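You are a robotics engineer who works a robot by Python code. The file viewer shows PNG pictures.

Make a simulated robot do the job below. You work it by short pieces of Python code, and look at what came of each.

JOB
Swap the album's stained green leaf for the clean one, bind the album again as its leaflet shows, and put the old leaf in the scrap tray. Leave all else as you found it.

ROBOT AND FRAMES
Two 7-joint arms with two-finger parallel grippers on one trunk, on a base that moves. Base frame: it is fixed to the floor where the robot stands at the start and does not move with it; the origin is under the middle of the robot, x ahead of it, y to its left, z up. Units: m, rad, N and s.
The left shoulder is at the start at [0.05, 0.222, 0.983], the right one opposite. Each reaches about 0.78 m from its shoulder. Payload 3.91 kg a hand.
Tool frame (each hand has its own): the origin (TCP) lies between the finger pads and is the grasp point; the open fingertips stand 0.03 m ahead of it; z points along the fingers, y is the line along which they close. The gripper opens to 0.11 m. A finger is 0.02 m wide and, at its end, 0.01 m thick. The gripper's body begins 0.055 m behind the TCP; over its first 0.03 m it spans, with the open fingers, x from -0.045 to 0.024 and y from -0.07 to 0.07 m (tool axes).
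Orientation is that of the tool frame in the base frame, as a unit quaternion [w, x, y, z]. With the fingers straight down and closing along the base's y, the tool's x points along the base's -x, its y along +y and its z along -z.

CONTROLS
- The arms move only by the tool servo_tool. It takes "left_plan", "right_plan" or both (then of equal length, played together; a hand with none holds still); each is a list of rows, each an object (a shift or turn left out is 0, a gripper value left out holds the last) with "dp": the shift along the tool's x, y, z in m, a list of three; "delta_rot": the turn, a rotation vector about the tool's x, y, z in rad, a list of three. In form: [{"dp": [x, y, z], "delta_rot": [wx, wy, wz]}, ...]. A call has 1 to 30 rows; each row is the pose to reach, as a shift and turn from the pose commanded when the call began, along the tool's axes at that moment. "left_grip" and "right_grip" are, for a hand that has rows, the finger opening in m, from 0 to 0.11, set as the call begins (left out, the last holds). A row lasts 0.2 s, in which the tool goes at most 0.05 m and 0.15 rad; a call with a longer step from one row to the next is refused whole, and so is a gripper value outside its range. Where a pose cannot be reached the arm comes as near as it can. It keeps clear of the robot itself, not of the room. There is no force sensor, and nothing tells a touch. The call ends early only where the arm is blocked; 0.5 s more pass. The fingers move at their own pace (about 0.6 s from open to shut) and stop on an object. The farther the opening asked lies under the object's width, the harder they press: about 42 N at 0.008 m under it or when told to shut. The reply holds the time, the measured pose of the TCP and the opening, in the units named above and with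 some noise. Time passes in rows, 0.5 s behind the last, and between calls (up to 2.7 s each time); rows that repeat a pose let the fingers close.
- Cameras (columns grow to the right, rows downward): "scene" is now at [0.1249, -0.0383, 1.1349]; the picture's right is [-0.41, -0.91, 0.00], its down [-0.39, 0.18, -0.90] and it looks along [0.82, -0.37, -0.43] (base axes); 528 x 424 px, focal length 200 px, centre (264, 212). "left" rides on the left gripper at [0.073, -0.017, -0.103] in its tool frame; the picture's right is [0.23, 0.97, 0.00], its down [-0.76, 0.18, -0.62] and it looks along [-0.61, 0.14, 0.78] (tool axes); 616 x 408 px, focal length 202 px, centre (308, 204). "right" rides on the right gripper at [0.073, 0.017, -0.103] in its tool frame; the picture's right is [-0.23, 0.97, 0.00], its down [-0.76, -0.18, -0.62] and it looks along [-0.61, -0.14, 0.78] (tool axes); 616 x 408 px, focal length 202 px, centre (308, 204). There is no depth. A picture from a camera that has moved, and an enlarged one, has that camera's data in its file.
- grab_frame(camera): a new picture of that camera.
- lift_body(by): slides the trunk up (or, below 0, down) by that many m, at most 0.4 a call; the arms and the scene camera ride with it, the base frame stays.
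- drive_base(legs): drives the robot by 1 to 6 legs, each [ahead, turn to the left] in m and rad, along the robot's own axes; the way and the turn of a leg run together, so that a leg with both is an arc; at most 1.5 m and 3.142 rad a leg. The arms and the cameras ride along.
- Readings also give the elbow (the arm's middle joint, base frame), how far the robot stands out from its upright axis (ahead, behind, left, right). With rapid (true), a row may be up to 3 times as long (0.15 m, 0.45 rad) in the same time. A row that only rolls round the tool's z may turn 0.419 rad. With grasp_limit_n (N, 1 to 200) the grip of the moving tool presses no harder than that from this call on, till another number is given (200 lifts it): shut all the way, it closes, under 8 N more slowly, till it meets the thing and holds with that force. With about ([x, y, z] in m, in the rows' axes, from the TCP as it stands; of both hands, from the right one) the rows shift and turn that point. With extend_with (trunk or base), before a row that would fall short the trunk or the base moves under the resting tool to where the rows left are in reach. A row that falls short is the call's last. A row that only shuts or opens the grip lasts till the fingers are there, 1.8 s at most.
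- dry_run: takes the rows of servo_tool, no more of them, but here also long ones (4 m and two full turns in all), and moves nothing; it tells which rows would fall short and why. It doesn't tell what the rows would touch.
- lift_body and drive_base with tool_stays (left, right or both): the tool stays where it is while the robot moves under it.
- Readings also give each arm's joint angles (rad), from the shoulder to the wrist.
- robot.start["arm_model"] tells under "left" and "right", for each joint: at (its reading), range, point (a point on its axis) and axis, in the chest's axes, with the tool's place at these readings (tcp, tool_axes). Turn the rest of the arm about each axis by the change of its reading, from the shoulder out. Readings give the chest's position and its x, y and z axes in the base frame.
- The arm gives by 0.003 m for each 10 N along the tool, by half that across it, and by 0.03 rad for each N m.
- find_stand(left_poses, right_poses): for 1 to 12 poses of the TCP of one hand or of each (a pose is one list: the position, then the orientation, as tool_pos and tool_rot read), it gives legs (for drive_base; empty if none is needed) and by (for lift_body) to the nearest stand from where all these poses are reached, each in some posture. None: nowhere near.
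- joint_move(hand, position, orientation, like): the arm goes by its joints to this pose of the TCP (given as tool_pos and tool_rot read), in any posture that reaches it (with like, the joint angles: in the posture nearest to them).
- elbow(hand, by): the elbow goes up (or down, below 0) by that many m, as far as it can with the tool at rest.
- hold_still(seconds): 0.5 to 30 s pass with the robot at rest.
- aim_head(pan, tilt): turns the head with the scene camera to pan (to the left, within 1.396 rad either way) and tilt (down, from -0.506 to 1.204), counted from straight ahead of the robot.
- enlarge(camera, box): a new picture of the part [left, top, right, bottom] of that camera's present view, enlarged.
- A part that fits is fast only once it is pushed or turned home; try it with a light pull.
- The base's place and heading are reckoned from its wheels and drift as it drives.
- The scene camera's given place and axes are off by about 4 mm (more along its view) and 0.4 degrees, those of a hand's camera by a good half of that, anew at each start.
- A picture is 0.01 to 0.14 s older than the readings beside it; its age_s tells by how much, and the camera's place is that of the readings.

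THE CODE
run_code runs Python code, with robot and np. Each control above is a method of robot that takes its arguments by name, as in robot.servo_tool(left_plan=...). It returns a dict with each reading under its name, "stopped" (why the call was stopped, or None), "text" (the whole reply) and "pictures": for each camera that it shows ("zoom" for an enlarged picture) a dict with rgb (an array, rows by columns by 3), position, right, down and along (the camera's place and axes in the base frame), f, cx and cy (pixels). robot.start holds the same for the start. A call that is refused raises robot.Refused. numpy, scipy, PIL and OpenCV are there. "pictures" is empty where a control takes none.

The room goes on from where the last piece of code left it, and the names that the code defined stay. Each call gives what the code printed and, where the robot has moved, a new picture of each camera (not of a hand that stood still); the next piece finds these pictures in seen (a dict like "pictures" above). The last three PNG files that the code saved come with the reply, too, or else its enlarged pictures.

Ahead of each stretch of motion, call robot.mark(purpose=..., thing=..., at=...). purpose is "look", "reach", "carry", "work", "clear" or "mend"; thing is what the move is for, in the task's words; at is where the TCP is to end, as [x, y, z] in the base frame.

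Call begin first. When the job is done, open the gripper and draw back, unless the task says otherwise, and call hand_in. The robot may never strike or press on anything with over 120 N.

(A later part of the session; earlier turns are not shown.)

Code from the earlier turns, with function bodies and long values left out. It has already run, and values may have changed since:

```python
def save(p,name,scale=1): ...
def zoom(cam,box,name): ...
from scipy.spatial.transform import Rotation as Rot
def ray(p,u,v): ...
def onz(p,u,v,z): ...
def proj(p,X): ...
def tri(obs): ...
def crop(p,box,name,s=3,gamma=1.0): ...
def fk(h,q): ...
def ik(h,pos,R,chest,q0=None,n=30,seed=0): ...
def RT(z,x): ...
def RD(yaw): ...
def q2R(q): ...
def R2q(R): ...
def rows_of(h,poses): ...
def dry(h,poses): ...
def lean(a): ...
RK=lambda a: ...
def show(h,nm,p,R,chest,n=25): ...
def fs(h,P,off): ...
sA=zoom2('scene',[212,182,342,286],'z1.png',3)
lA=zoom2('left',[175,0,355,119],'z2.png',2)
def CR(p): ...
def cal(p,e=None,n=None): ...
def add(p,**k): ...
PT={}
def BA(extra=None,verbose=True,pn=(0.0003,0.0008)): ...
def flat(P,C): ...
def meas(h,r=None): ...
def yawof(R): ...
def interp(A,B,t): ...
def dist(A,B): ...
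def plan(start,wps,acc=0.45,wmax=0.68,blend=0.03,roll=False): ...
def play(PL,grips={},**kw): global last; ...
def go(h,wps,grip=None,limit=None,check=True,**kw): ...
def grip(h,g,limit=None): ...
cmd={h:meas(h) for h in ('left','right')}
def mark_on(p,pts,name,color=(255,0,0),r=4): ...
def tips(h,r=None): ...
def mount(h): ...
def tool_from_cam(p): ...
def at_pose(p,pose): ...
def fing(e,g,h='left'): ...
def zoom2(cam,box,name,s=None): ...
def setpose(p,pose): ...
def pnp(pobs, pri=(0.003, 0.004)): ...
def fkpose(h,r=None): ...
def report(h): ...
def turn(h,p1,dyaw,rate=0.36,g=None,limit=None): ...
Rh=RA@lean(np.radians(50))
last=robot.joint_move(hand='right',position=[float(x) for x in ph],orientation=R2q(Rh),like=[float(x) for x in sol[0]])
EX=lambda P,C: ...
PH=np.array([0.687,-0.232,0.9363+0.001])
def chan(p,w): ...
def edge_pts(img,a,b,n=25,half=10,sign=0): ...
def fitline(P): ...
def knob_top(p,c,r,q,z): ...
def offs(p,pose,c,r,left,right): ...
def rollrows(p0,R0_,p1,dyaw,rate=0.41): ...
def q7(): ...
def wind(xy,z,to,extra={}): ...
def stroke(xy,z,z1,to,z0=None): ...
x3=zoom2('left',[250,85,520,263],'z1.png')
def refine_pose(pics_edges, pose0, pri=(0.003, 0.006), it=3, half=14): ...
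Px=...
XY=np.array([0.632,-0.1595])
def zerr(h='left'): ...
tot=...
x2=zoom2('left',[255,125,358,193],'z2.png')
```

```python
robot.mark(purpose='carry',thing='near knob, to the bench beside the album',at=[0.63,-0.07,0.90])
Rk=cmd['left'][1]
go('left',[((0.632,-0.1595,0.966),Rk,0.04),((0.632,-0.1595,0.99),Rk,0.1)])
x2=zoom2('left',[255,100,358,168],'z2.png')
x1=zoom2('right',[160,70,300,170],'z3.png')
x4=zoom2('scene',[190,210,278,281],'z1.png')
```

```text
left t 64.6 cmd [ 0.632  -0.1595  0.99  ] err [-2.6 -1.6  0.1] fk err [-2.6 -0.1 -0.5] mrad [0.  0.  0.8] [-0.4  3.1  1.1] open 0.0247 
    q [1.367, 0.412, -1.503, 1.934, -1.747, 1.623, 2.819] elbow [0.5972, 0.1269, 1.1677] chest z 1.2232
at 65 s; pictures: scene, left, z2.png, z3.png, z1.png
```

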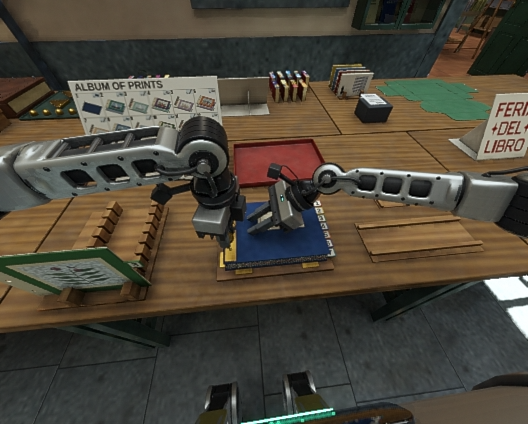

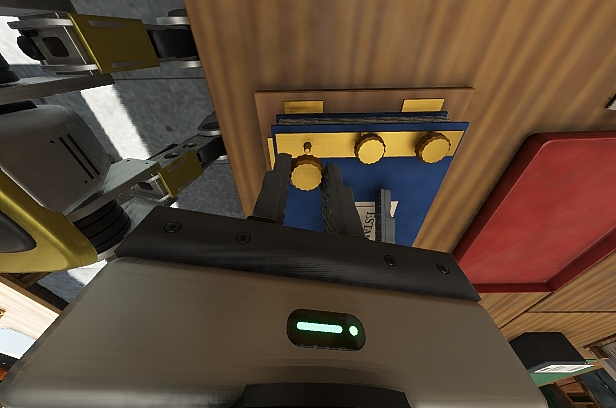

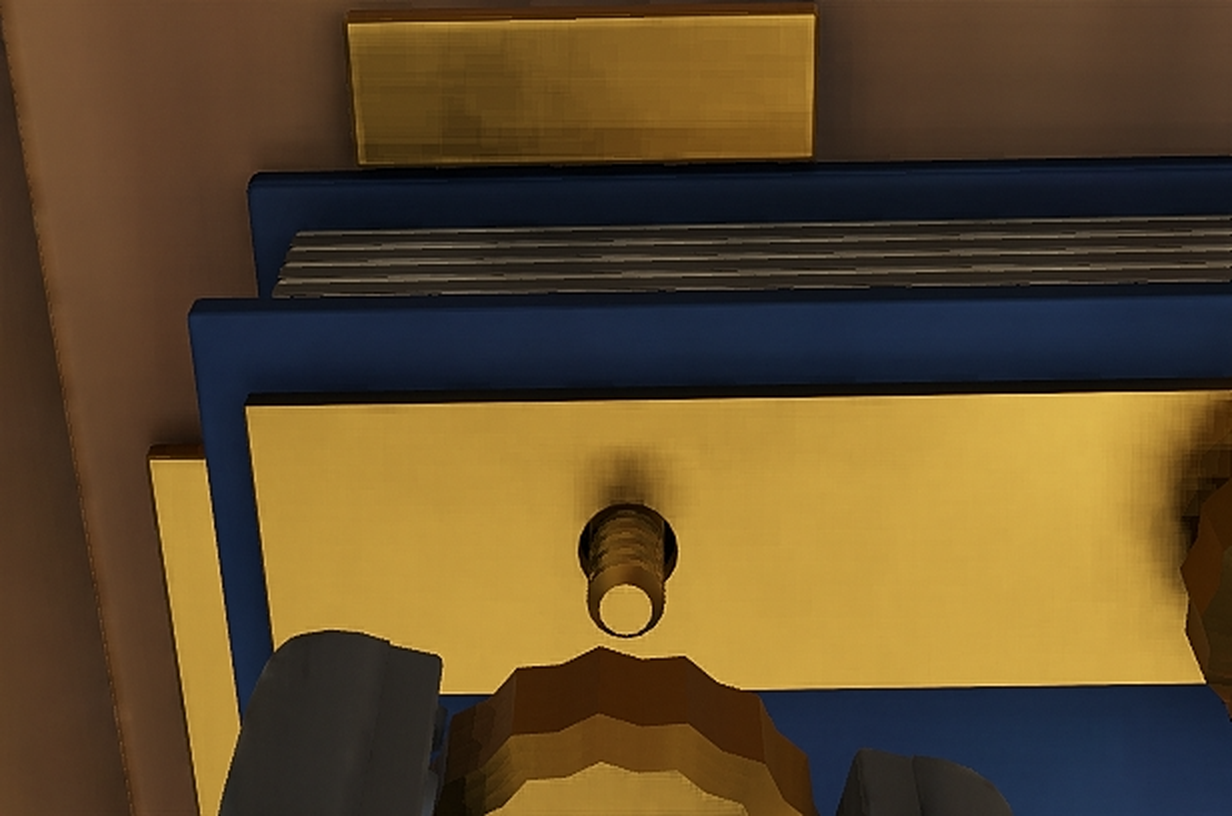

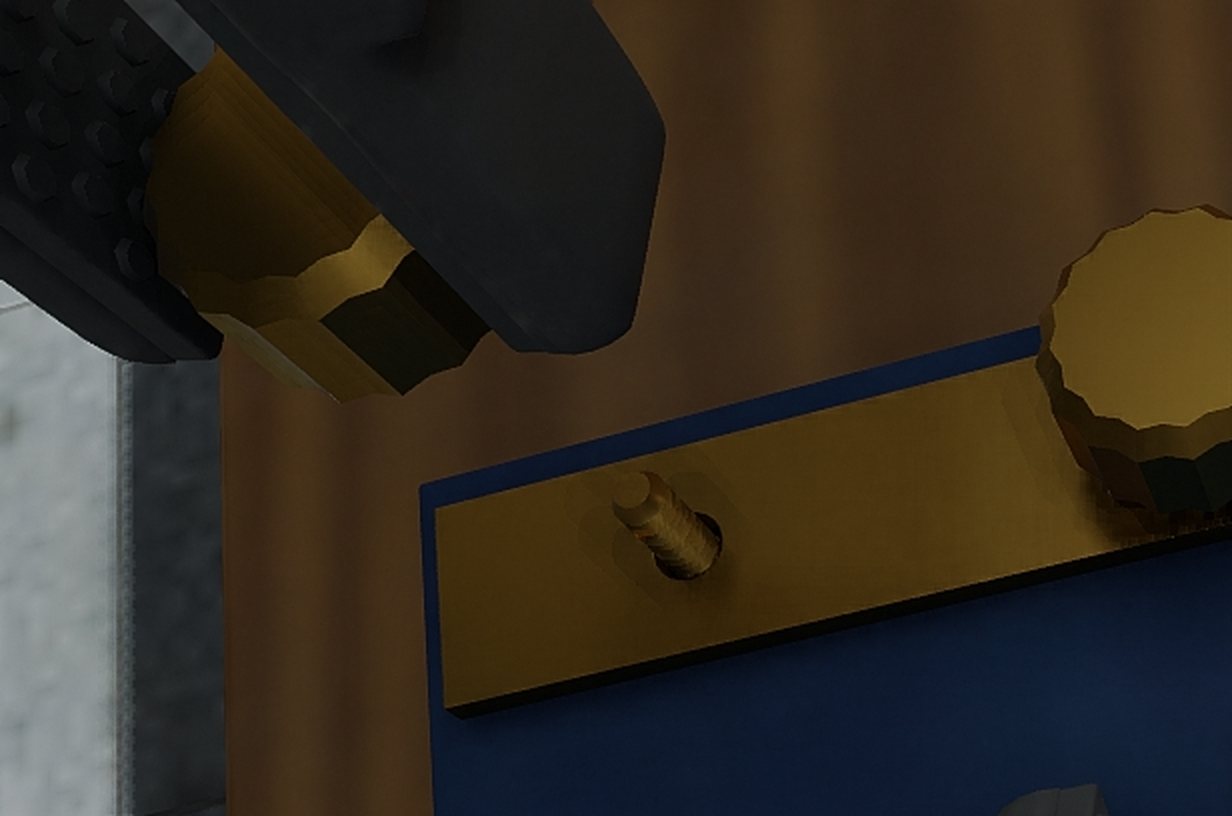

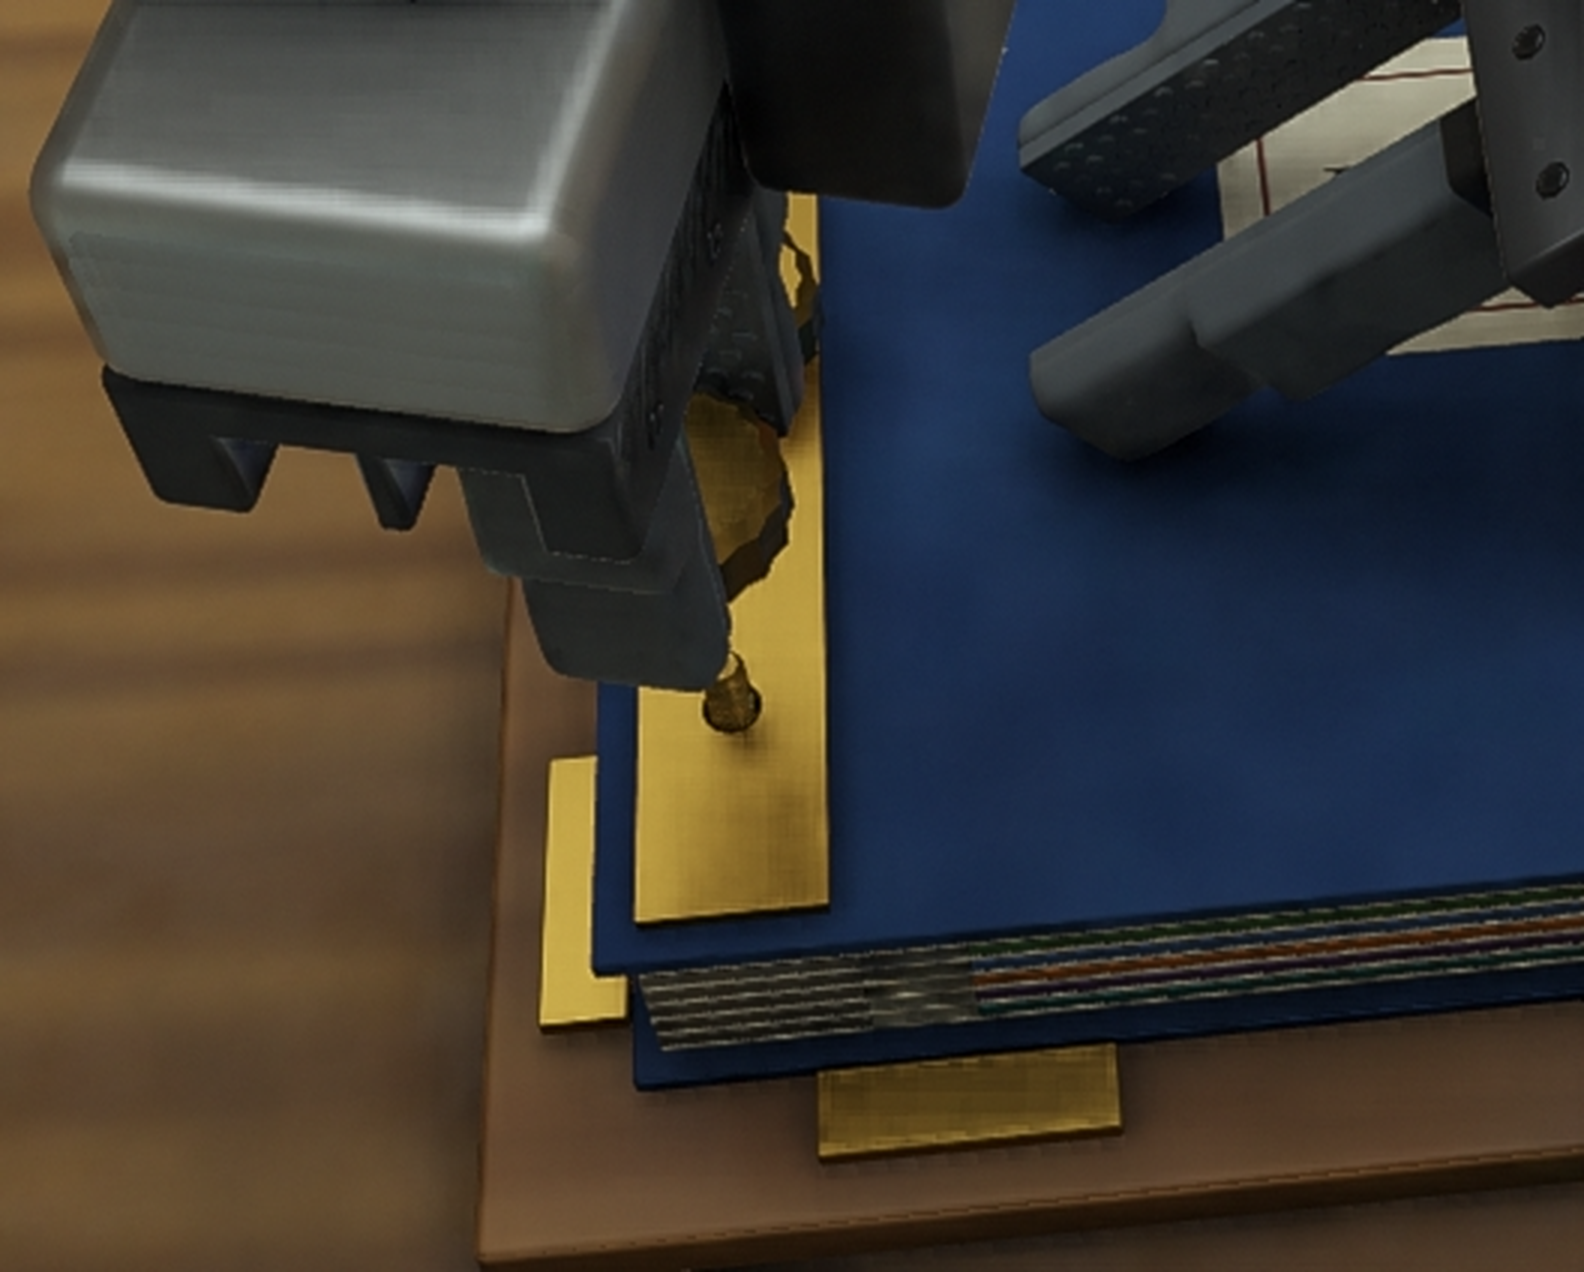

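```python
x2['sig']=2
Pq=pnp([(x2,PT['sNL'],(245,406)),(x2,PT['cNL'],(188,316)),(x2,PT['bLa'],(347,22)),(x2,PT['bLb'],(815,14)),(x2,PT['bNa'],(148,459))]); print(Pq[0][0],Pq[1:])
q=cal(at_pose(x2,Pq[0]))
print('hole',onz(q,628.5,549,0.913),np.linalg.norm(onz(q,579,549,0.913)-onz(q,678,549,0.913)))
for z in (0.923,0.924,0.925,0.926): print(z,onz(q,625.5,609,z),np.linalg.norm(onz(q,599,609,z)-onz(q,652,609,z)),np.linalg.norm(onz(q,587,601,z-0.0015)-onz(q,665,601,z-0.0015)))
print({n:PT[n] for n in PT if n[0]=='b'})
q=cal(at_pose(x3,Px[0]))
top=tri([(q,1168,50),(cal(sA),81,268),(cal(lA),968,789)]); print('board FL top',top)
o,d=ray(q,1130,33); t=((top[0][:2]-o[:2])@d[:2])/(d[:2]@d[:2]); print('bottom',o+t*d)
```

```text
[ 0.6316 -0.1597  0.9879] (array([-0.0004, -0.0002, -0.0021,  0.0044,  0.0059, -0.0008]), np.float64(0.9833182723737474))
hole [ 0.6318 -0.1587  0.913 ] 0.007733036658506238
0.923 [ 0.6316 -0.1593  0.923 ] 0.003975919384551959 0.005889640605275861
0.924 [ 0.6316 -0.1589  0.924 ] 0.003952797556804235 0.005855685789692695
0.925 [ 0.6316 -0.1584  0.925 ] 0.003929675729056288 0.005821730974109306
0.926 [ 0.6317 -0.158   0.926 ] 0.003906553901308451 0.005787776158526138
{'bLa': array([ 0.6089, -0.1283,  0.8735]), 'bLb': array([ 0.6481, -0.1292,  0.8742]), 'bLc': array([ 0.7294, -0.131 ,  0.8727]), 'bLd': array([ 0.7683, -0.1318,  0.8738]), 'bNa': array([ 0.5866, -0.1645,  0.8735]), 'bNb': array([ 0.5855, -0.2041,  0.8725])}
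board FL top (array([ 0.7963, -0.1246,  0.872 ]), [0.0004, 0.0001, 0.0005])
bottom [ 0.7965 -0.124   0.8616]
at 65 s; pictures: none, as the robot has not moved
```

```python
ZT=0.862
def RY(p_yaw): return RD(p_yaw)
def spin(R,a): return Rot.from_rotvec([0,0,a]).as_matrix()@R
def rollpath(h,pts,dyaw,t0=0.0,t1=1.0,rate=0.40,acc=0.45,start=None):
    """position path through pts (pos,speed[,blend]) with a roll about the vertical spread over it"""
    p0,R0_=start or cmd[h]
    ps=[p for p,_ in plan((p0,R0_),[(w[0],R0_)+tuple(w[1:]) for w in pts],acc=acc)]
    n=len(ps); need=int(np.ceil((abs(dyaw)/rate+1)/(t1-t0)))+1 if abs(dyaw)>1e-6 else 0
    if need>n:
        A=np.vstack([p0,ps]); s=np.linspace(0,n,need+1)[1:]; ps=[np.array([np.interp(t,np.arange(n+1),A[:,i]) for i in range(3)]) for t in s]; n=need
    i0=int(np.floor(t0*n)); i1=int(np.ceil(t1*n)); w=np.zeros(n); w[i0:i1]=1
    if i1-i0>2: w[i0]=w[i1-1]=0.5
    t=np.cumsum(w)/w.sum()
    return [(p,spin(R0_,dyaw*k)) for p,k in zip(ps,t)]
KPARK=[np.array([0.70,-0.093]),np.array([0.75,-0.094]),np.array([0.80,-0.095])]
ZK=0.8972
Lp=rollpath('left',[(np.r_[KPARK[0],0.975],0.12),(np.r_[KPARK[0],0.912],0.12,0.005),(np.r_[KPARK[0],ZK],0.04)],-2.8,0.15,0.85)
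Rp=plan(cmd['right'],[(PH+[0,-0.01,0.02],Rh,0.15,0.01),((0.72,-0.37,1.0),Rh,0.2)])
print(len(Lp),len(Rp),dry('left',Lp))
play({'left':Lp,'right':Rp})
y1=zoom2('left',[255,125,358,193],'z2.png')
y2=zoom2('right',[200,20,420,165],'z3.png')
```

```text
13 7 every row is in reach
Traceback (most recent call last):
  File "code46", line 21, in <module>
    play({'left':Lp,'right':Rp})
    ~~~~^^^^^^^^^^^^^^^^^^^^^^^^
  File "code18", line 41, in play
    last=robot.servo_tool(**args,**kw)
Refused: row 3 steps farther than a row can; nothing moved
at 65 s; pictures: scene
```

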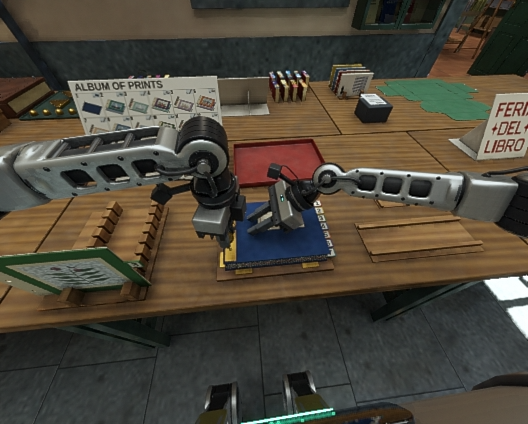

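```python
Lp=rollpath('left',[(np.r_[KPARK[0],0.975],0.12),(np.r_[KPARK[0],0.912],0.12,0.005),(np.r_[KPARK[0],ZK],0.04)],-2.0,0.0,0.85,rate=0.147)
print(len(Lp))
play({'left':Lp,'right':Rp})
y1=zoom2('left',[255,125,358,193],'z2.png')
y2=zoom2('right',[200,20,420,165],'z3.png')
```

```text
19
left t 68.7 cmd [ 0.7    -0.093   0.8972] err [-1.2 -1.9 -1.8] fk err [-2.9 -0.9 -0.6] mrad [-0.7 -1.9  0.6] [ 1.9 -1.5 -0.5] open 0.0247 
    q [1.318, 0.531, -1.693, 1.686, -1.824, 1.353, 0.503] elbow [0.5771, 0.1591, 1.1542] chest z 1.2231 
right t 68.7 cmd [ 0.72 -0.37  1.  ] err [-0.3  1.4 -2.2] fk err [-1.8  1.4 -2.2] mrad [-3.  -3.8 -3.2] [-2.8 -0.8 -0.8] open 0.03 
    q [1.143, 1.038, -1.337, 1.677, -0.995, 1.011, -1.211] elbow [0.4698, -0.6646, 1.1554] chest z 1.2231
at 69 s; pictures: scene, right, left, z2.png, z3.png
```

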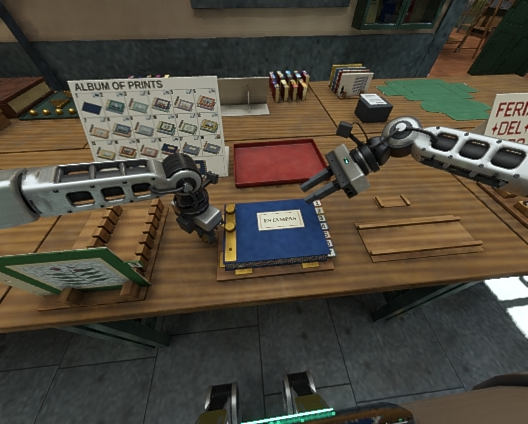

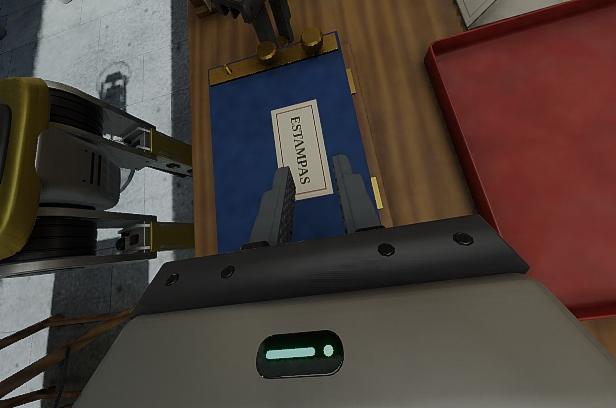

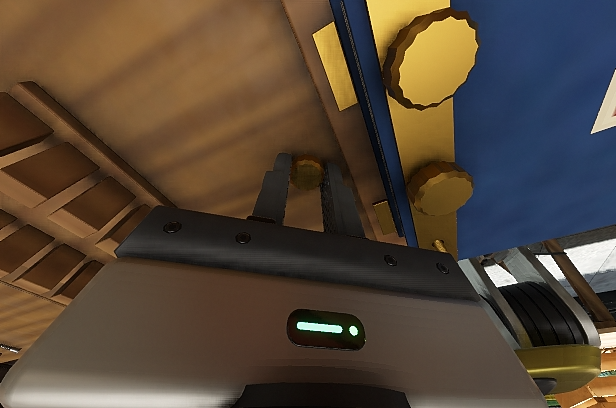

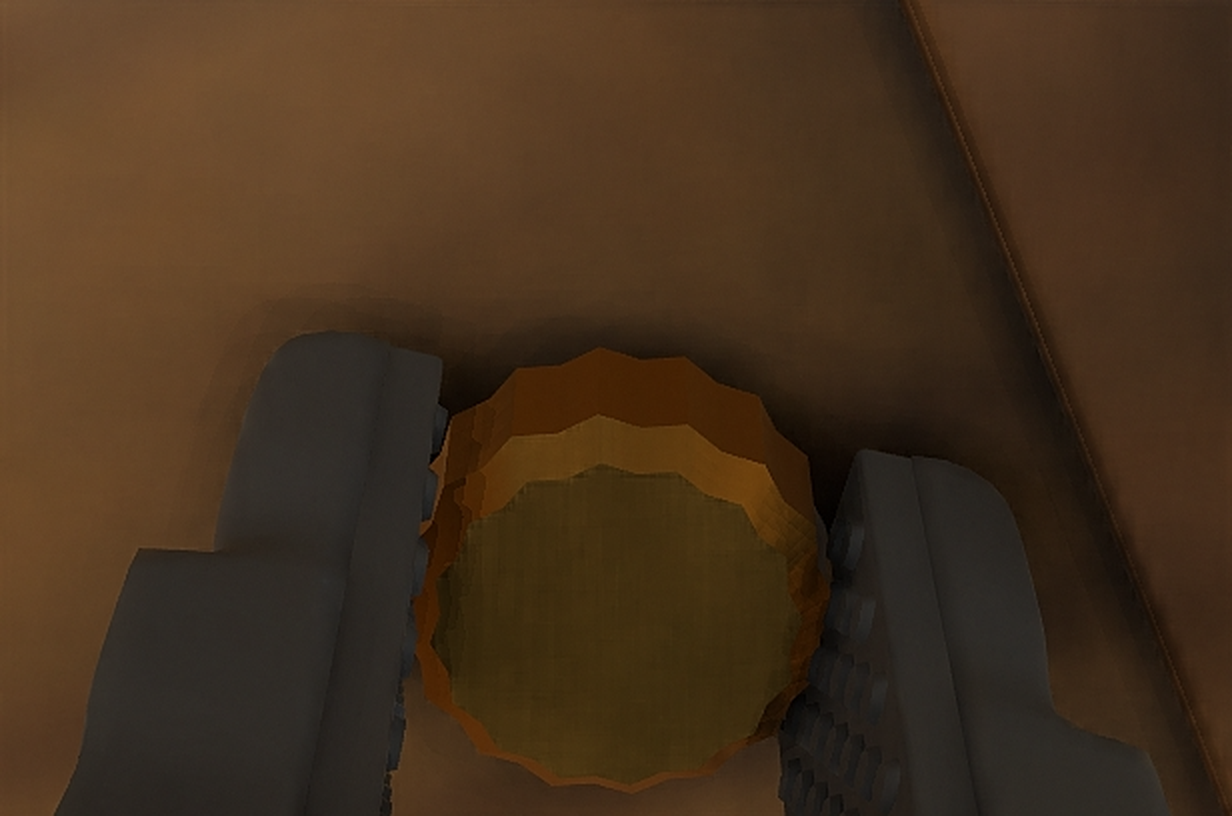

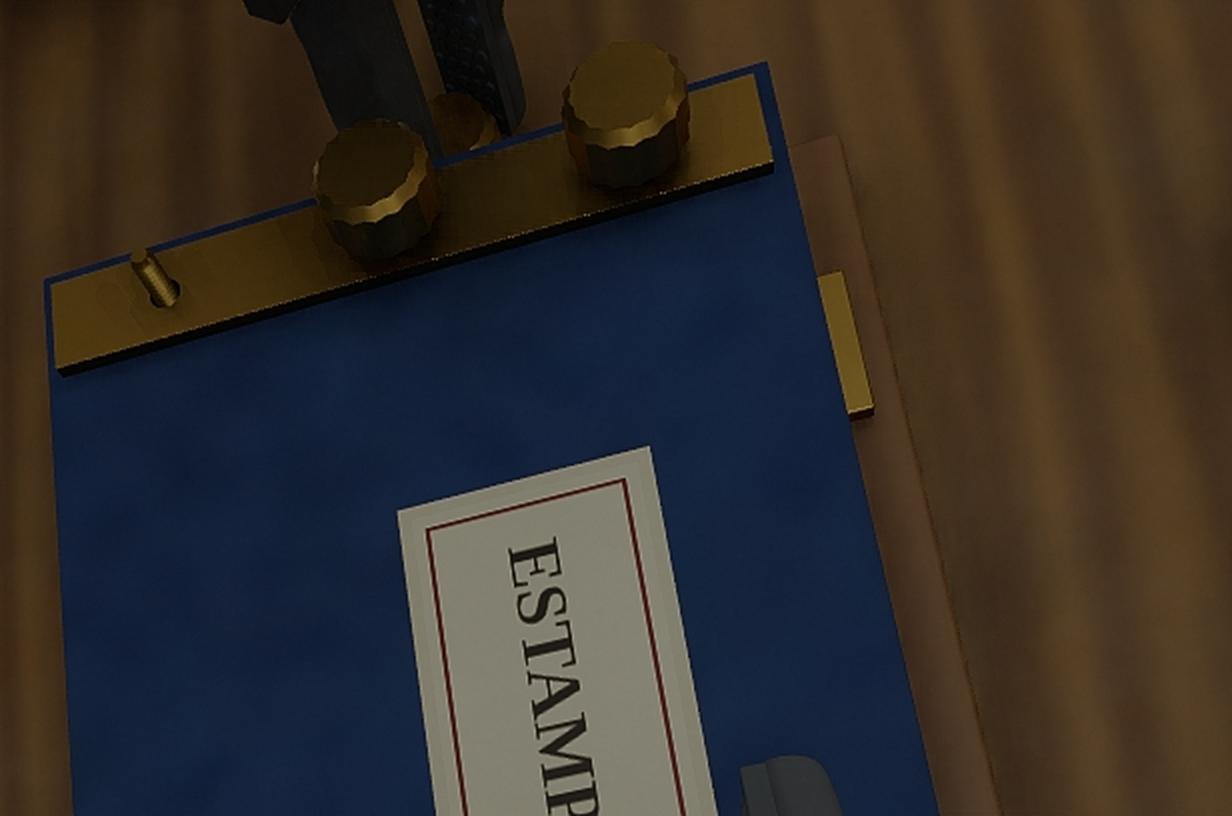

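```python
KREC=[cmd['left']]
robot.mark(purpose='clear',thing='near knob',at=[0.70,-0.093,0.8972])
play({'left':[cmd['left']]*2},{'left':0.034})
y3=zoom2('left',[255,125,358,193],'z1.png')
def knob_tool(p,c,r,rad=0.01105):
    q=cal(at_pose(p,(np.zeros(3),np.eye(3)))); k,sd=knob_top(p,c,r,q,0.0205); return k,sd
print(knob_tool(y1,(617,622),(185,160)))
robot.mark(purpose='reach',thing='middle knob',at=[0.688,-0.1606,0.9487])
K2=np.array([0.6879,-0.1606])
Lp=rollpath('left',[(np.r_[KPARK[0],0.975],0.15,0.015),(np.r_[K2,0.98],0.15,0.015),(np.r_[K2,0.966],0.08)],-1.6,0.1,1.0,rate=0.147)
print(len(Lp)); play({'left':Lp})
y4=zoom2('left',[200,70,460,242],'z2.png')
mark_on(y4,[PT[n] for n in ['k2','k3','cNL','cFL','sNL','sNR','sFL','sFR','bLa','bLb','bNa','bNb']],'z2.png')
```

```text
left t 69.5 cmd [ 0.7    -0.093   0.8972] err [-1.2 -2.  -1.7] fk err [-2.5 -0.9 -0.5] mrad [-1.4 -3.8  0.6] [ 2.7 -3.4  0.1] open 0.034 
    q [1.318, 0.531, -1.693, 1.686, -1.826, 1.353, 0.504] elbow [0.5771, 0.1591, 1.1542] chest z 1.2231 
(array([-0.0015,  0.0003,  0.0111]), np.float64(0.0004886527045757104))
15
left t 72.9 cmd [ 0.6879 -0.1606  0.966 ] err [-2.1  0.2  0.1] fk err [-2.4 -0.6 -0.5] mrad [ 4.5 -0.2  1.8] [4.1 0.4 1.8] open 0.034 
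    q [1.468, 0.361, -1.667, 1.695, -1.684, 1.456, -0.946] elbow [0.6052, 0.1158, 1.1894] chest z 1.2231
at 73 s; pictures: scene, left, z1.png, z2.png
```

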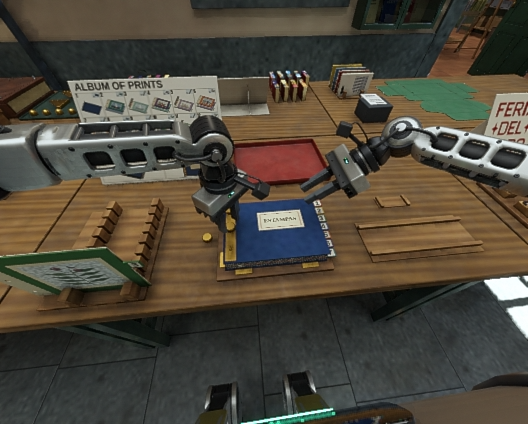

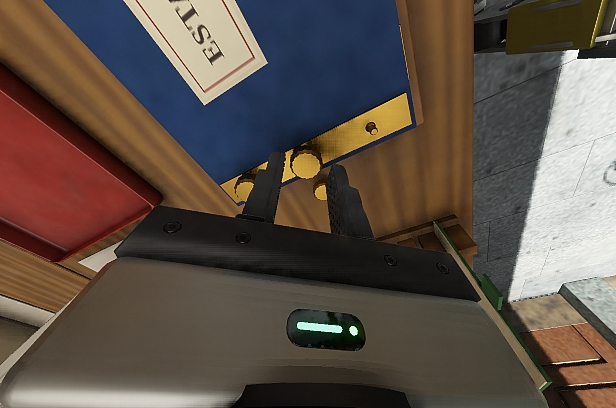

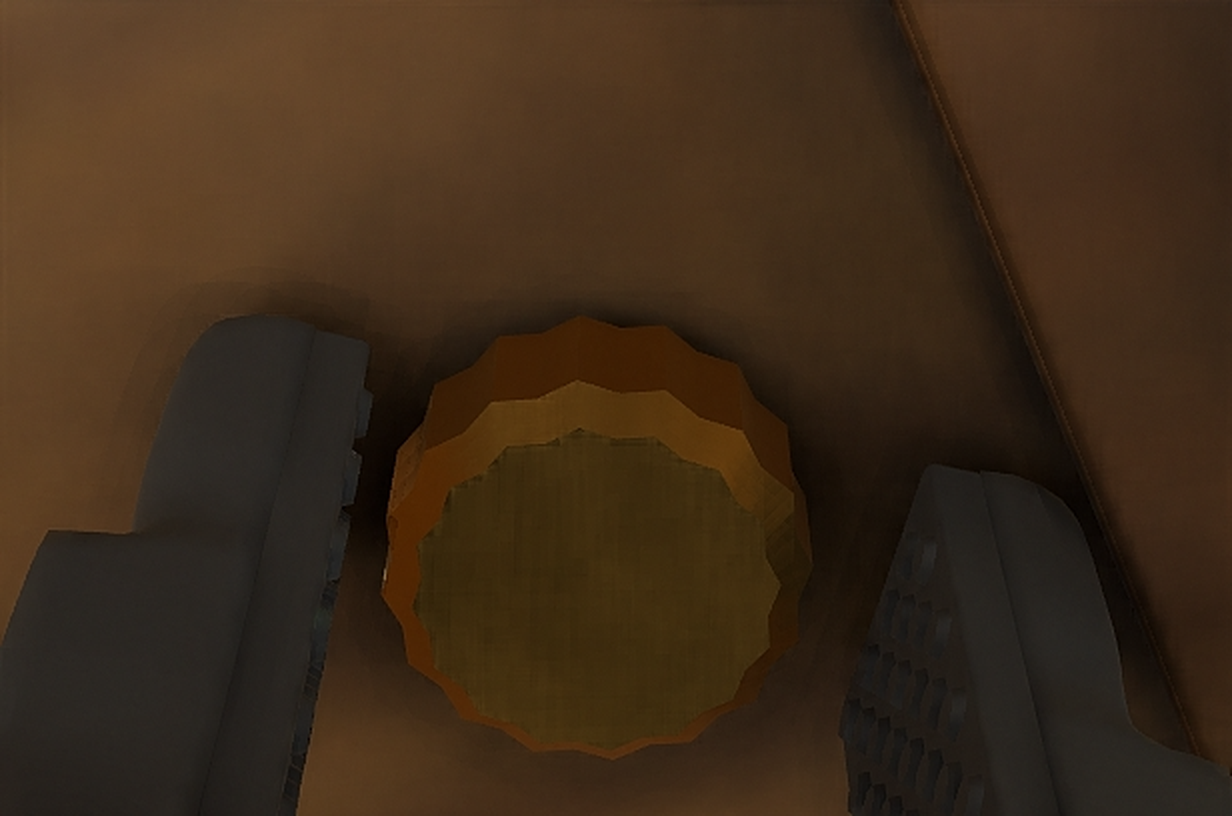

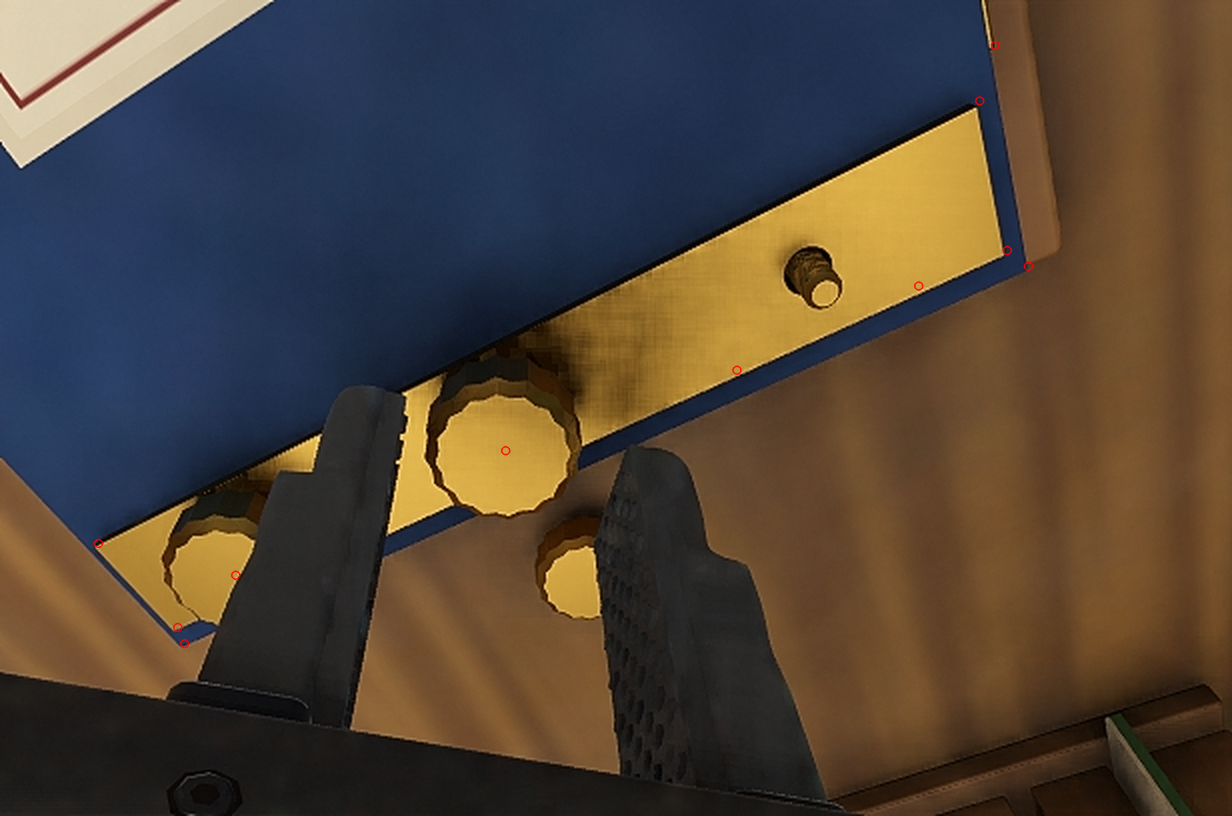

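```python
def unscrew(xy,turns=4.15):
    z0=0.9483; p0,R0_=cmd['left']
    play({'left':[(np.r_[xy,z0+(p0[2]-z0)*(1-k)],spin(R0_,-0.147*i*(q7()>-2.2))) for i,k in zip((1,2,3,4),(0.25,0.6,0.9,1))]})
    done=0; tot=turns*2*np.pi
    while done<tot-0.05:
        z=z0+done/2/np.pi*0.001; R=cmd['left'][1]; p=np.r_[xy,z]
        rem=tot-done; to=-2.85
        if abs(to-q7())>0.1:
            play({'left':([(p,R),(p,R)] if done>0 else [])+rollrows(p,R,p,to-q7())},{'left':0.033})
        d=min(2.85-q7(),rem); final=d>=rem-1e-6
        done+=stroke(xy,z,z+d/2/np.pi*0.001+(0.0028 if final else 0.0006),q7()+d,z+(0.0012 if final else 0.0005))
        if last['stopped'] or last['left_elbow'][2]<1.12: print('check'); break
    print('turns',done/2/np.pi,zerr())
robot.mark(purpose='work',thing='unscrew the middle knob',at=[0.688,-0.1606,0.955])
K2=np.array([0.6882,-0.1604])
unscrew(K2)
y1=zoom2('left',[255,125,358,193],'z2.png')
y2=zoom2('right',[200,20,340,112],'z3.png')
```

```text
left t 74.2 cmd [ 0.6882 -0.1604  0.9483] err [-1.3 -2.1  0.4] fk err [-0.8 -2.6 -0.7] mrad [ 4.2 -1.5  1.6] [ 2.1 -2.5  2.7] open 0.034 
    q [1.456, 0.349, -1.717, 1.674, -1.702, 1.4, -1.534] elbow [0.6055, 0.1101, 1.1924] chest z 1.2251 
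left t 75.6 cmd [ 0.6882 -0.1604  0.9483] err [-1.8  0.2 -0.7] fk err [-0.9 -0.9 -1.1] mrad [-2.7 -0.7  0.1] [-3.4 -1.9  2.9] open 0.034 
    q [1.485, 0.353, -1.754, 1.679, -1.677, 1.365, -2.85] elbow [0.6036, 0.1135, 1.1985] chest z 1.2251 
left t 79.7 cmd [ 0.6882 -0.1604  0.9498] err [-1.1 -0.1  0.8] fk err [-1.2  0.1 -1.6] mrad [-2.8  0.1 -0.8] [-0.5  0.9  0.8] open 0.0246 
    q [1.271, 0.361, -1.477, 1.681, -1.85, 1.587, 2.808] elbow [0.5938, 0.115, 1.1367] chest z 1.2216 
left t 83.8 cmd [ 0.6882 -0.1604  0.9492] err [ 0.5 -0.7 -0.4] fk err [ 0.2 -1.2 -1.5] mrad [-4.5  0.2  2. ] [-0.9  0.4 -0.2] open 0.0329 
    q [1.503, 0.347, -1.766, 1.674, -1.658, 1.36, -2.813] elbow [0.6073, 0.107, 1.2] chest z 1.2226 
left t 88.4 cmd [ 0.6882 -0.1604  0.9507] err [-0.9 -1.3 -1.7] fk err [-1.  -1.1 -2.6] mrad [0.1 2.8 2.7] [0.5 1.9 3.4] open 0.0244 
    q [1.285, 0.36, -1.496, 1.679, -1.838, 1.573, 2.82] elbow [0.5972, 0.1126, 1.1439] chest z 1.2222 
left t 93.1 cmd [ 0.6882 -0.1604  0.9501] err [-2.4 -0.7 -0. ] fk err [-1.1 -0.6  0.7] mrad [-2.7 -0.8  4.6] [-1.  2.  5.] open 0.0327 
    q [1.496, 0.353, -1.751, 1.682, -1.663, 1.374, -2.813] elbow [0.6033, 0.1121, 1.1987] chest z 1.2237 
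left t 97.3 cmd [ 0.6882 -0.1604  0.9516] err [-1.2 -0.8 -0.1] fk err [-1.5 -0.9 -0.7] mrad [2.9 2.7 2.7] [5.  2.1 3. ] open 0.0251 
    q [1.295, 0.36, -1.494, 1.682, -1.829, 1.583, 2.815] elbow [0.5972, 0.1107, 1.1444] chest z 1.2204 
left t 101.4 cmd [ 0.6882 -0.1604  0.951 ] err [-2.4 -0.4 -0.4] fk err [-2.1 -1.9 -0.7] mrad [ 3.5 -2.   2.1] [2.9 0.1 3.7] open 0.0332 
    q [1.489, 0.351, -1.745, 1.682, -1.672, 1.382, -2.813] elbow [0.6064, 0.11, 1.1971] chest z 1.224 
left t 105.5 cmd [ 0.6882 -0.1604  0.9525] err [-1.  -1.3  0.9] fk err [-2.7 -1.3  0.3] mrad [-0.1 -2.8 -1. ] [-1.8 -3.2 -0.2] open 0.0256 
    q [1.297, 0.363, -1.503, 1.686, -1.831, 1.567, 2.813] elbow [0.5943, 0.1136, 1.1472] chest z 1.224 
left t 109.6 cmd [ 0.6882 -0.1604  0.9519] err [-0.7 -1.8  1. ] fk err [-0.3 -2.  -0.2] mrad [-1.  -1.7 -0.6] [-1.  -2.8  2.6] open 0.0325 
    q [1.496, 0.351, -1.745, 1.682, -1.667, 1.379, -2.815] elbow [0.6045, 0.1066, 1.1989] chest z 1.2228 
left t 112.6 cmd [ 0.6882 -0.1604  0.9553] err [-0.6 -0.8  1. ] fk err [-1.  -0.6 -0.8] mrad [ 0.   0.  -0.1] [-1.8  1.9  0.5] open 0.0255 
    q [1.426, 0.361, -1.635, 1.684, -1.717, 1.471, 0.557] elbow [0.6004, 0.1121, 1.1768] chest z 1.2182 
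turns 4.15 9.86219159606061e-05
at 113 s; pictures: scene, left, z2.png, z3.png
```

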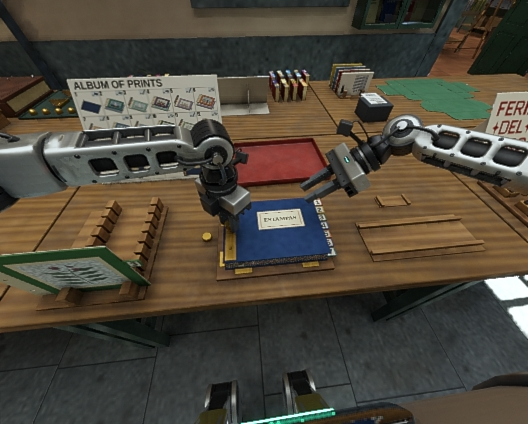

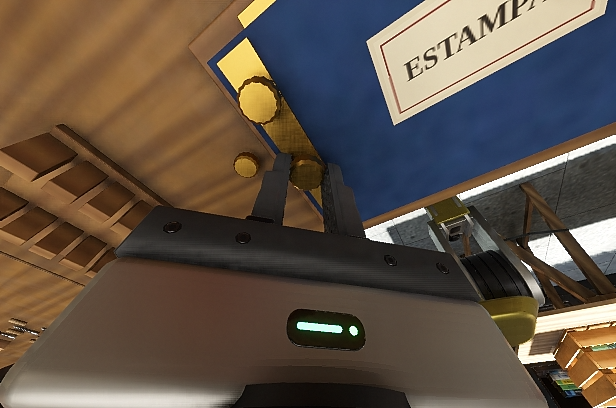

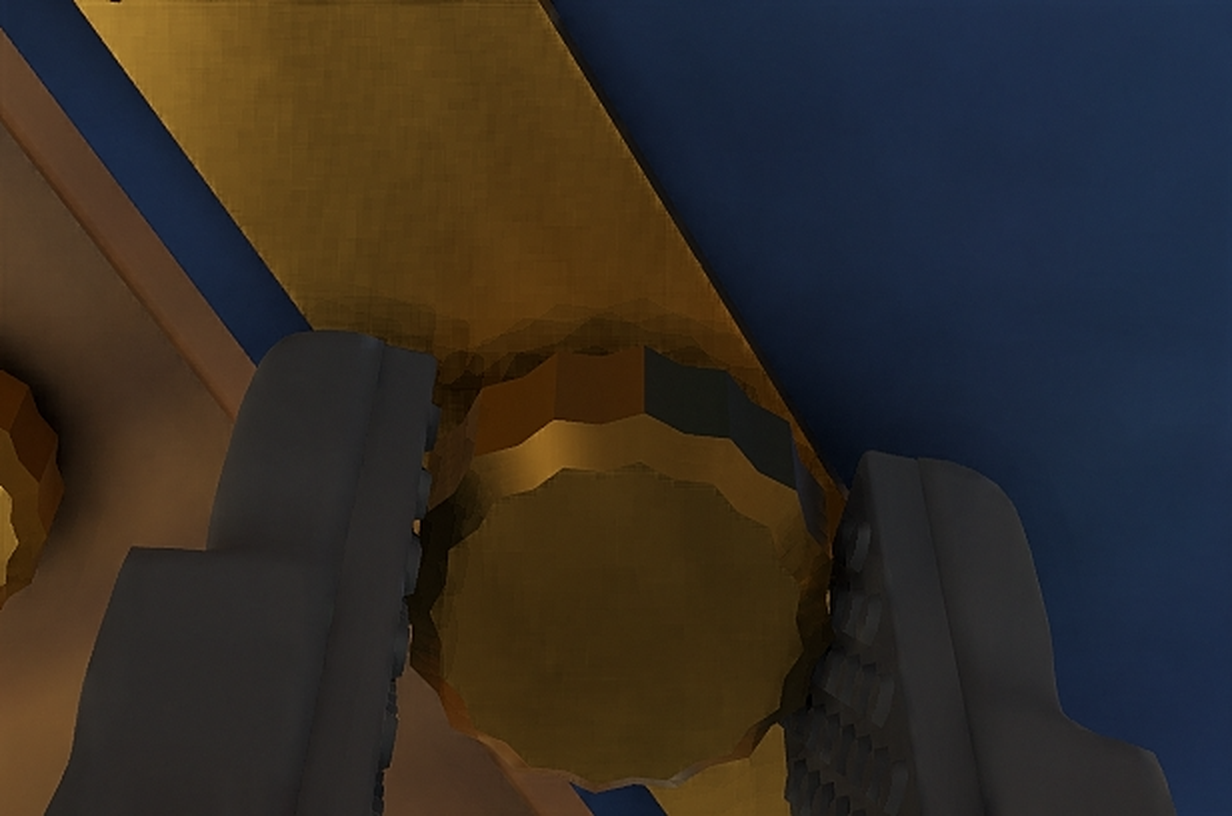

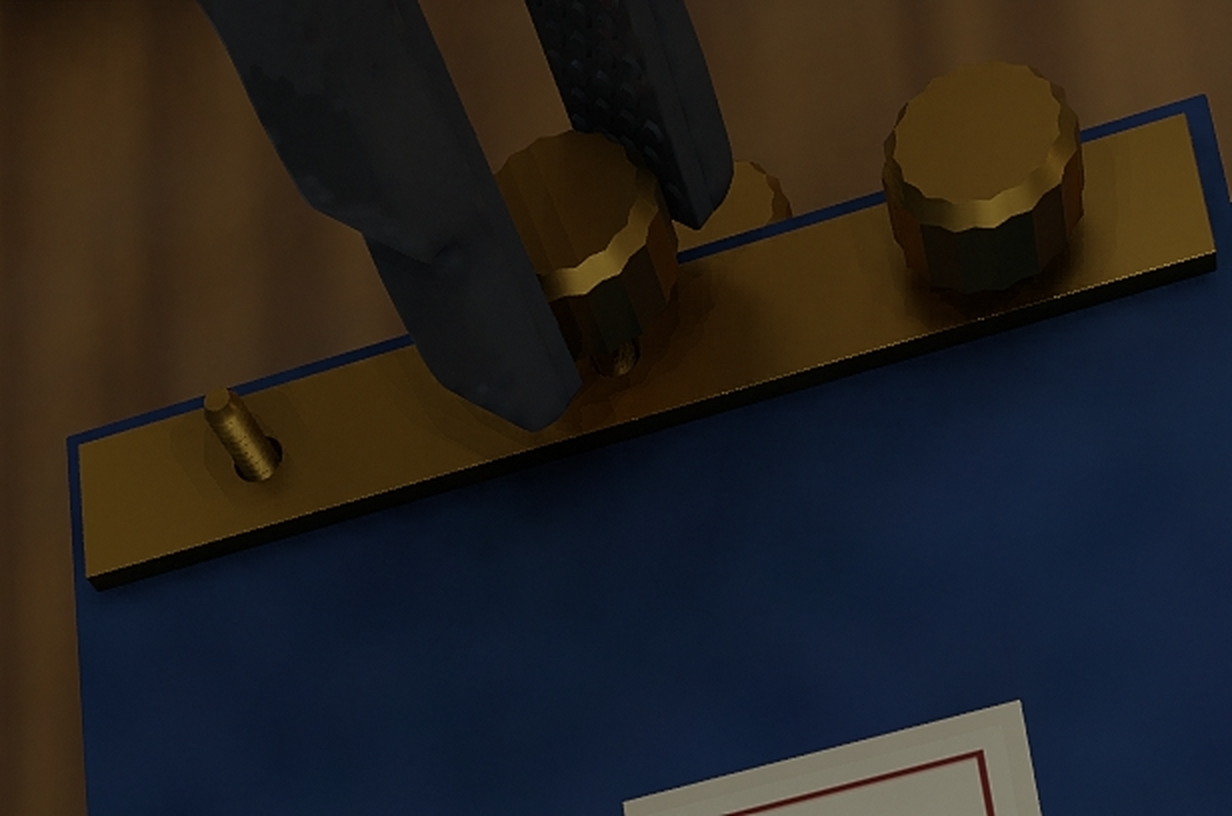

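```python
y5=zoom2('left',[180,20,420,179],'z1.png')
mark_on(y5,[PT[n] for n in ['k3','cFL','sFL','sFR','lFL','lNL']],'z1.png')
```

```text
at 113 s; pictures: z1.png
```

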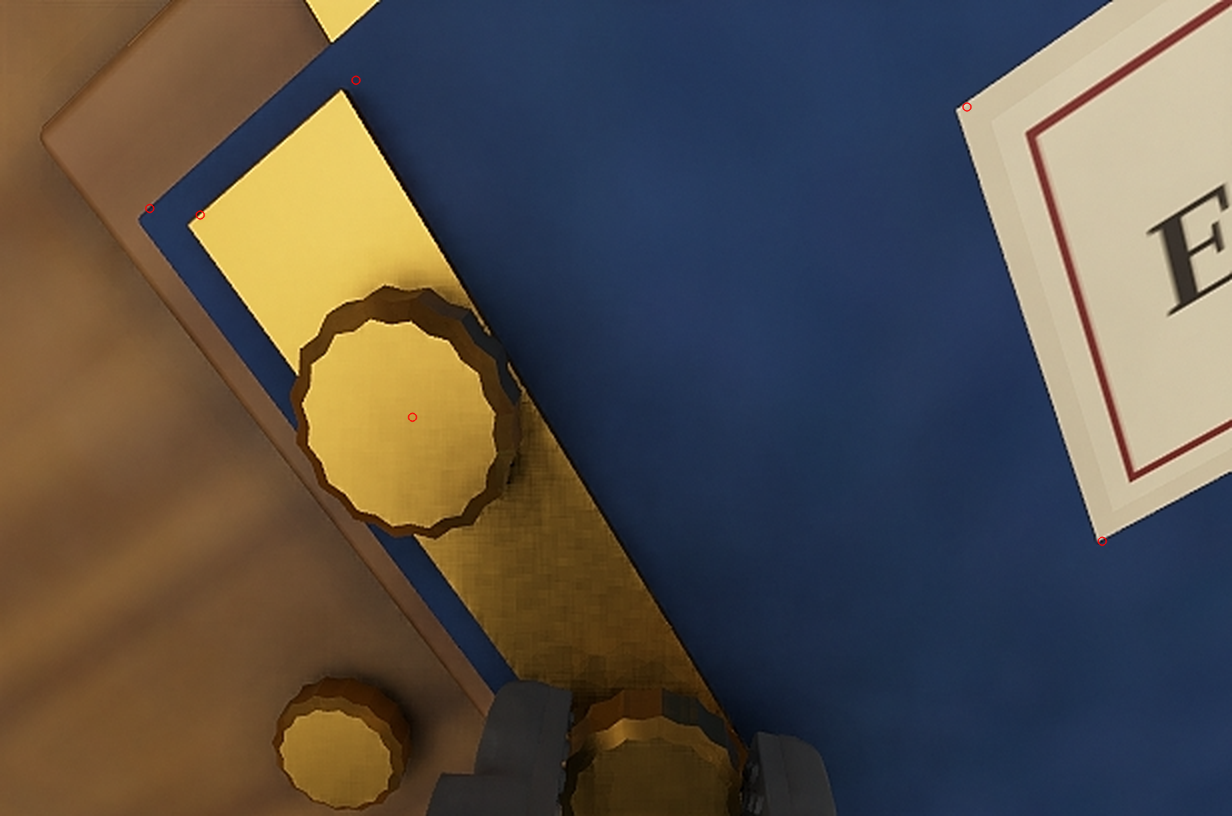

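```python
o4=dict(sNR=(977,108),sNL=(1004,253),cNL=(1027,269),sFR=(98,544),sFL=(177,629),cFL=(183,647),k2=(502,455),lFL=(21,168))
o5=dict(sFR=(342,90),sFL=(188,225),cFL=(138,218),k3=(400,425),lFL=(956,109),lNL=(1098,542))
P4=pnp([(y4,PT[n],uv) for n,uv in o4.items()],pri=(0.003,0.01)); P5=pnp([(y5,PT[n],uv) for n,uv in o5.items()],pri=(0.003,0.01))
for P in (P4,P5): print(P[0][0],np.round(P[1]*1000,1),P[2])
q5=cal(at_pose(y5,P5[0])); q4=cal(at_pose(y4,P4[0]))
print('parked knob',tri([(q5,337,759),(q4,586,583)]))
for z in (0.872,0.875,0.878): print(z,knob_top(y5,(337,759),(57,50),q5,z))
print('post1 top',onz(q4,825.5,293,0.924),'hole',onz(q4,808,270,0.913))
```

```text
[ 0.6869 -0.1611  0.9656] [-1.  -0.5 -0.4  6.6 -5.4 -1.1] 1.0099360235343258
[ 0.6881 -0.1615  0.9544] [-0.1 -1.1 -0.9  3.4 -1.9 -8.7] 0.535855732579844
parked knob (array([ 0.7008, -0.0945,  0.8755]), [0.0001, 0.0001])
0.872 (array([ 0.6996, -0.0923,  0.011 ]), np.float64(0.0005761231461566801))
0.875 (array([ 0.7005, -0.0941,  0.0109]), np.float64(0.0005669768038967199))
0.878 (array([ 0.7013, -0.0958,  0.0107]), np.float64(0.0005578304251274752))
post1 top [ 0.6319 -0.1595  0.924 ] hole [ 0.6319 -0.1594  0.913 ]
at 113 s; pictures: none, as the robot has not moved
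```

```python
ZK=0.8953
robot.mark(purpose='carry',thing='middle knob, to the bench beside the album',at=[0.75,-0.094,ZK])
Lp=rollpath('left',[(np.r_[K2,0.982],0.08,0.008),(np.r_[KPARK[1],0.975],0.14),(np.r_[KPARK[1],0.91],0.14,0.005),(np.r_[KPARK[1],ZK],0.04)],-1.2,0.15,0.85,rate=0.147)
print(len(Lp)); play({'left':Lp})
y1=zoom2('left',[255,125,358,193],'z1.png')
KREC.append(cmd['left'])
robot.mark(purpose='clear',thing='middle knob',at=[0.75,-0.094,ZK])
play({'left':[cmd['left']]*2},{'left':0.034})
y3=zoom2('left',[255,125,358,193],'z2.png')
K3=np.array([0.7442,-0.1616])
robot.mark(purpose='reach',thing='far knob',at=[0.744,-0.1616,0.9483])
Lp=rollpath('left',[(np.r_[KPARK[1],0.975],0.15,0.015),(np.r_[K3,0.98],0.15,0.015),(np.r_[K3,0.966],0.08)],-1.2,0.1,1.0,rate=0.147)
print(len(Lp)); play({'left':Lp})
y4=zoom2('left',[200,40,460,212],'z3.png')
mark_on(y4,[PT[n] for n in ['k3','cNL','cFL','sNL','sNR','sFL','sFR','bLa','bLb','bNa','bNb']],'z3.png')
```

```text
15
left t 115.8 cmd [ 0.75   -0.094   0.8953] err [-1.7  0.4 -0.4] fk err [-1.9 -0.1 -0. ] mrad [-1.1  1.7  0.2] [-0.4  3.4 -2.5] open 0.0255 
    q [1.349, 0.443, -1.709, 1.442, -1.742, 1.318, -0.946] elbow [0.5899, 0.1344, 1.1604] chest z 1.2247 
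left t 116.6 cmd [ 0.75   -0.094   0.8953] err [-1.7  0.3 -0.3] fk err [-1.6 -0.5  0.6] mrad [-1.1  1.7  0.2] [-2.2  2.5 -2.1] open 0.0344 
    q [1.349, 0.443, -1.707, 1.442, -1.742, 1.318, -0.946] elbow [0.5899, 0.1344, 1.1604] chest z 1.2247 
12
left t 119.4 cmd [ 0.7442 -0.1616  0.966 ] err [-1.  -2.5  1. ] fk err [-0.8 -2.   0.8] mrad [-2.   2.   3.8] [-2.   0.9  0.3] open 0.0344 
    q [1.478, 0.284, -1.665, 1.428, -1.641, 1.438, -2.025] elbow [0.6066, 0.0898, 1.1934] chest z 1.2247
at 119 s; pictures: scene, left, z1.png, z2.png, z3.png
```

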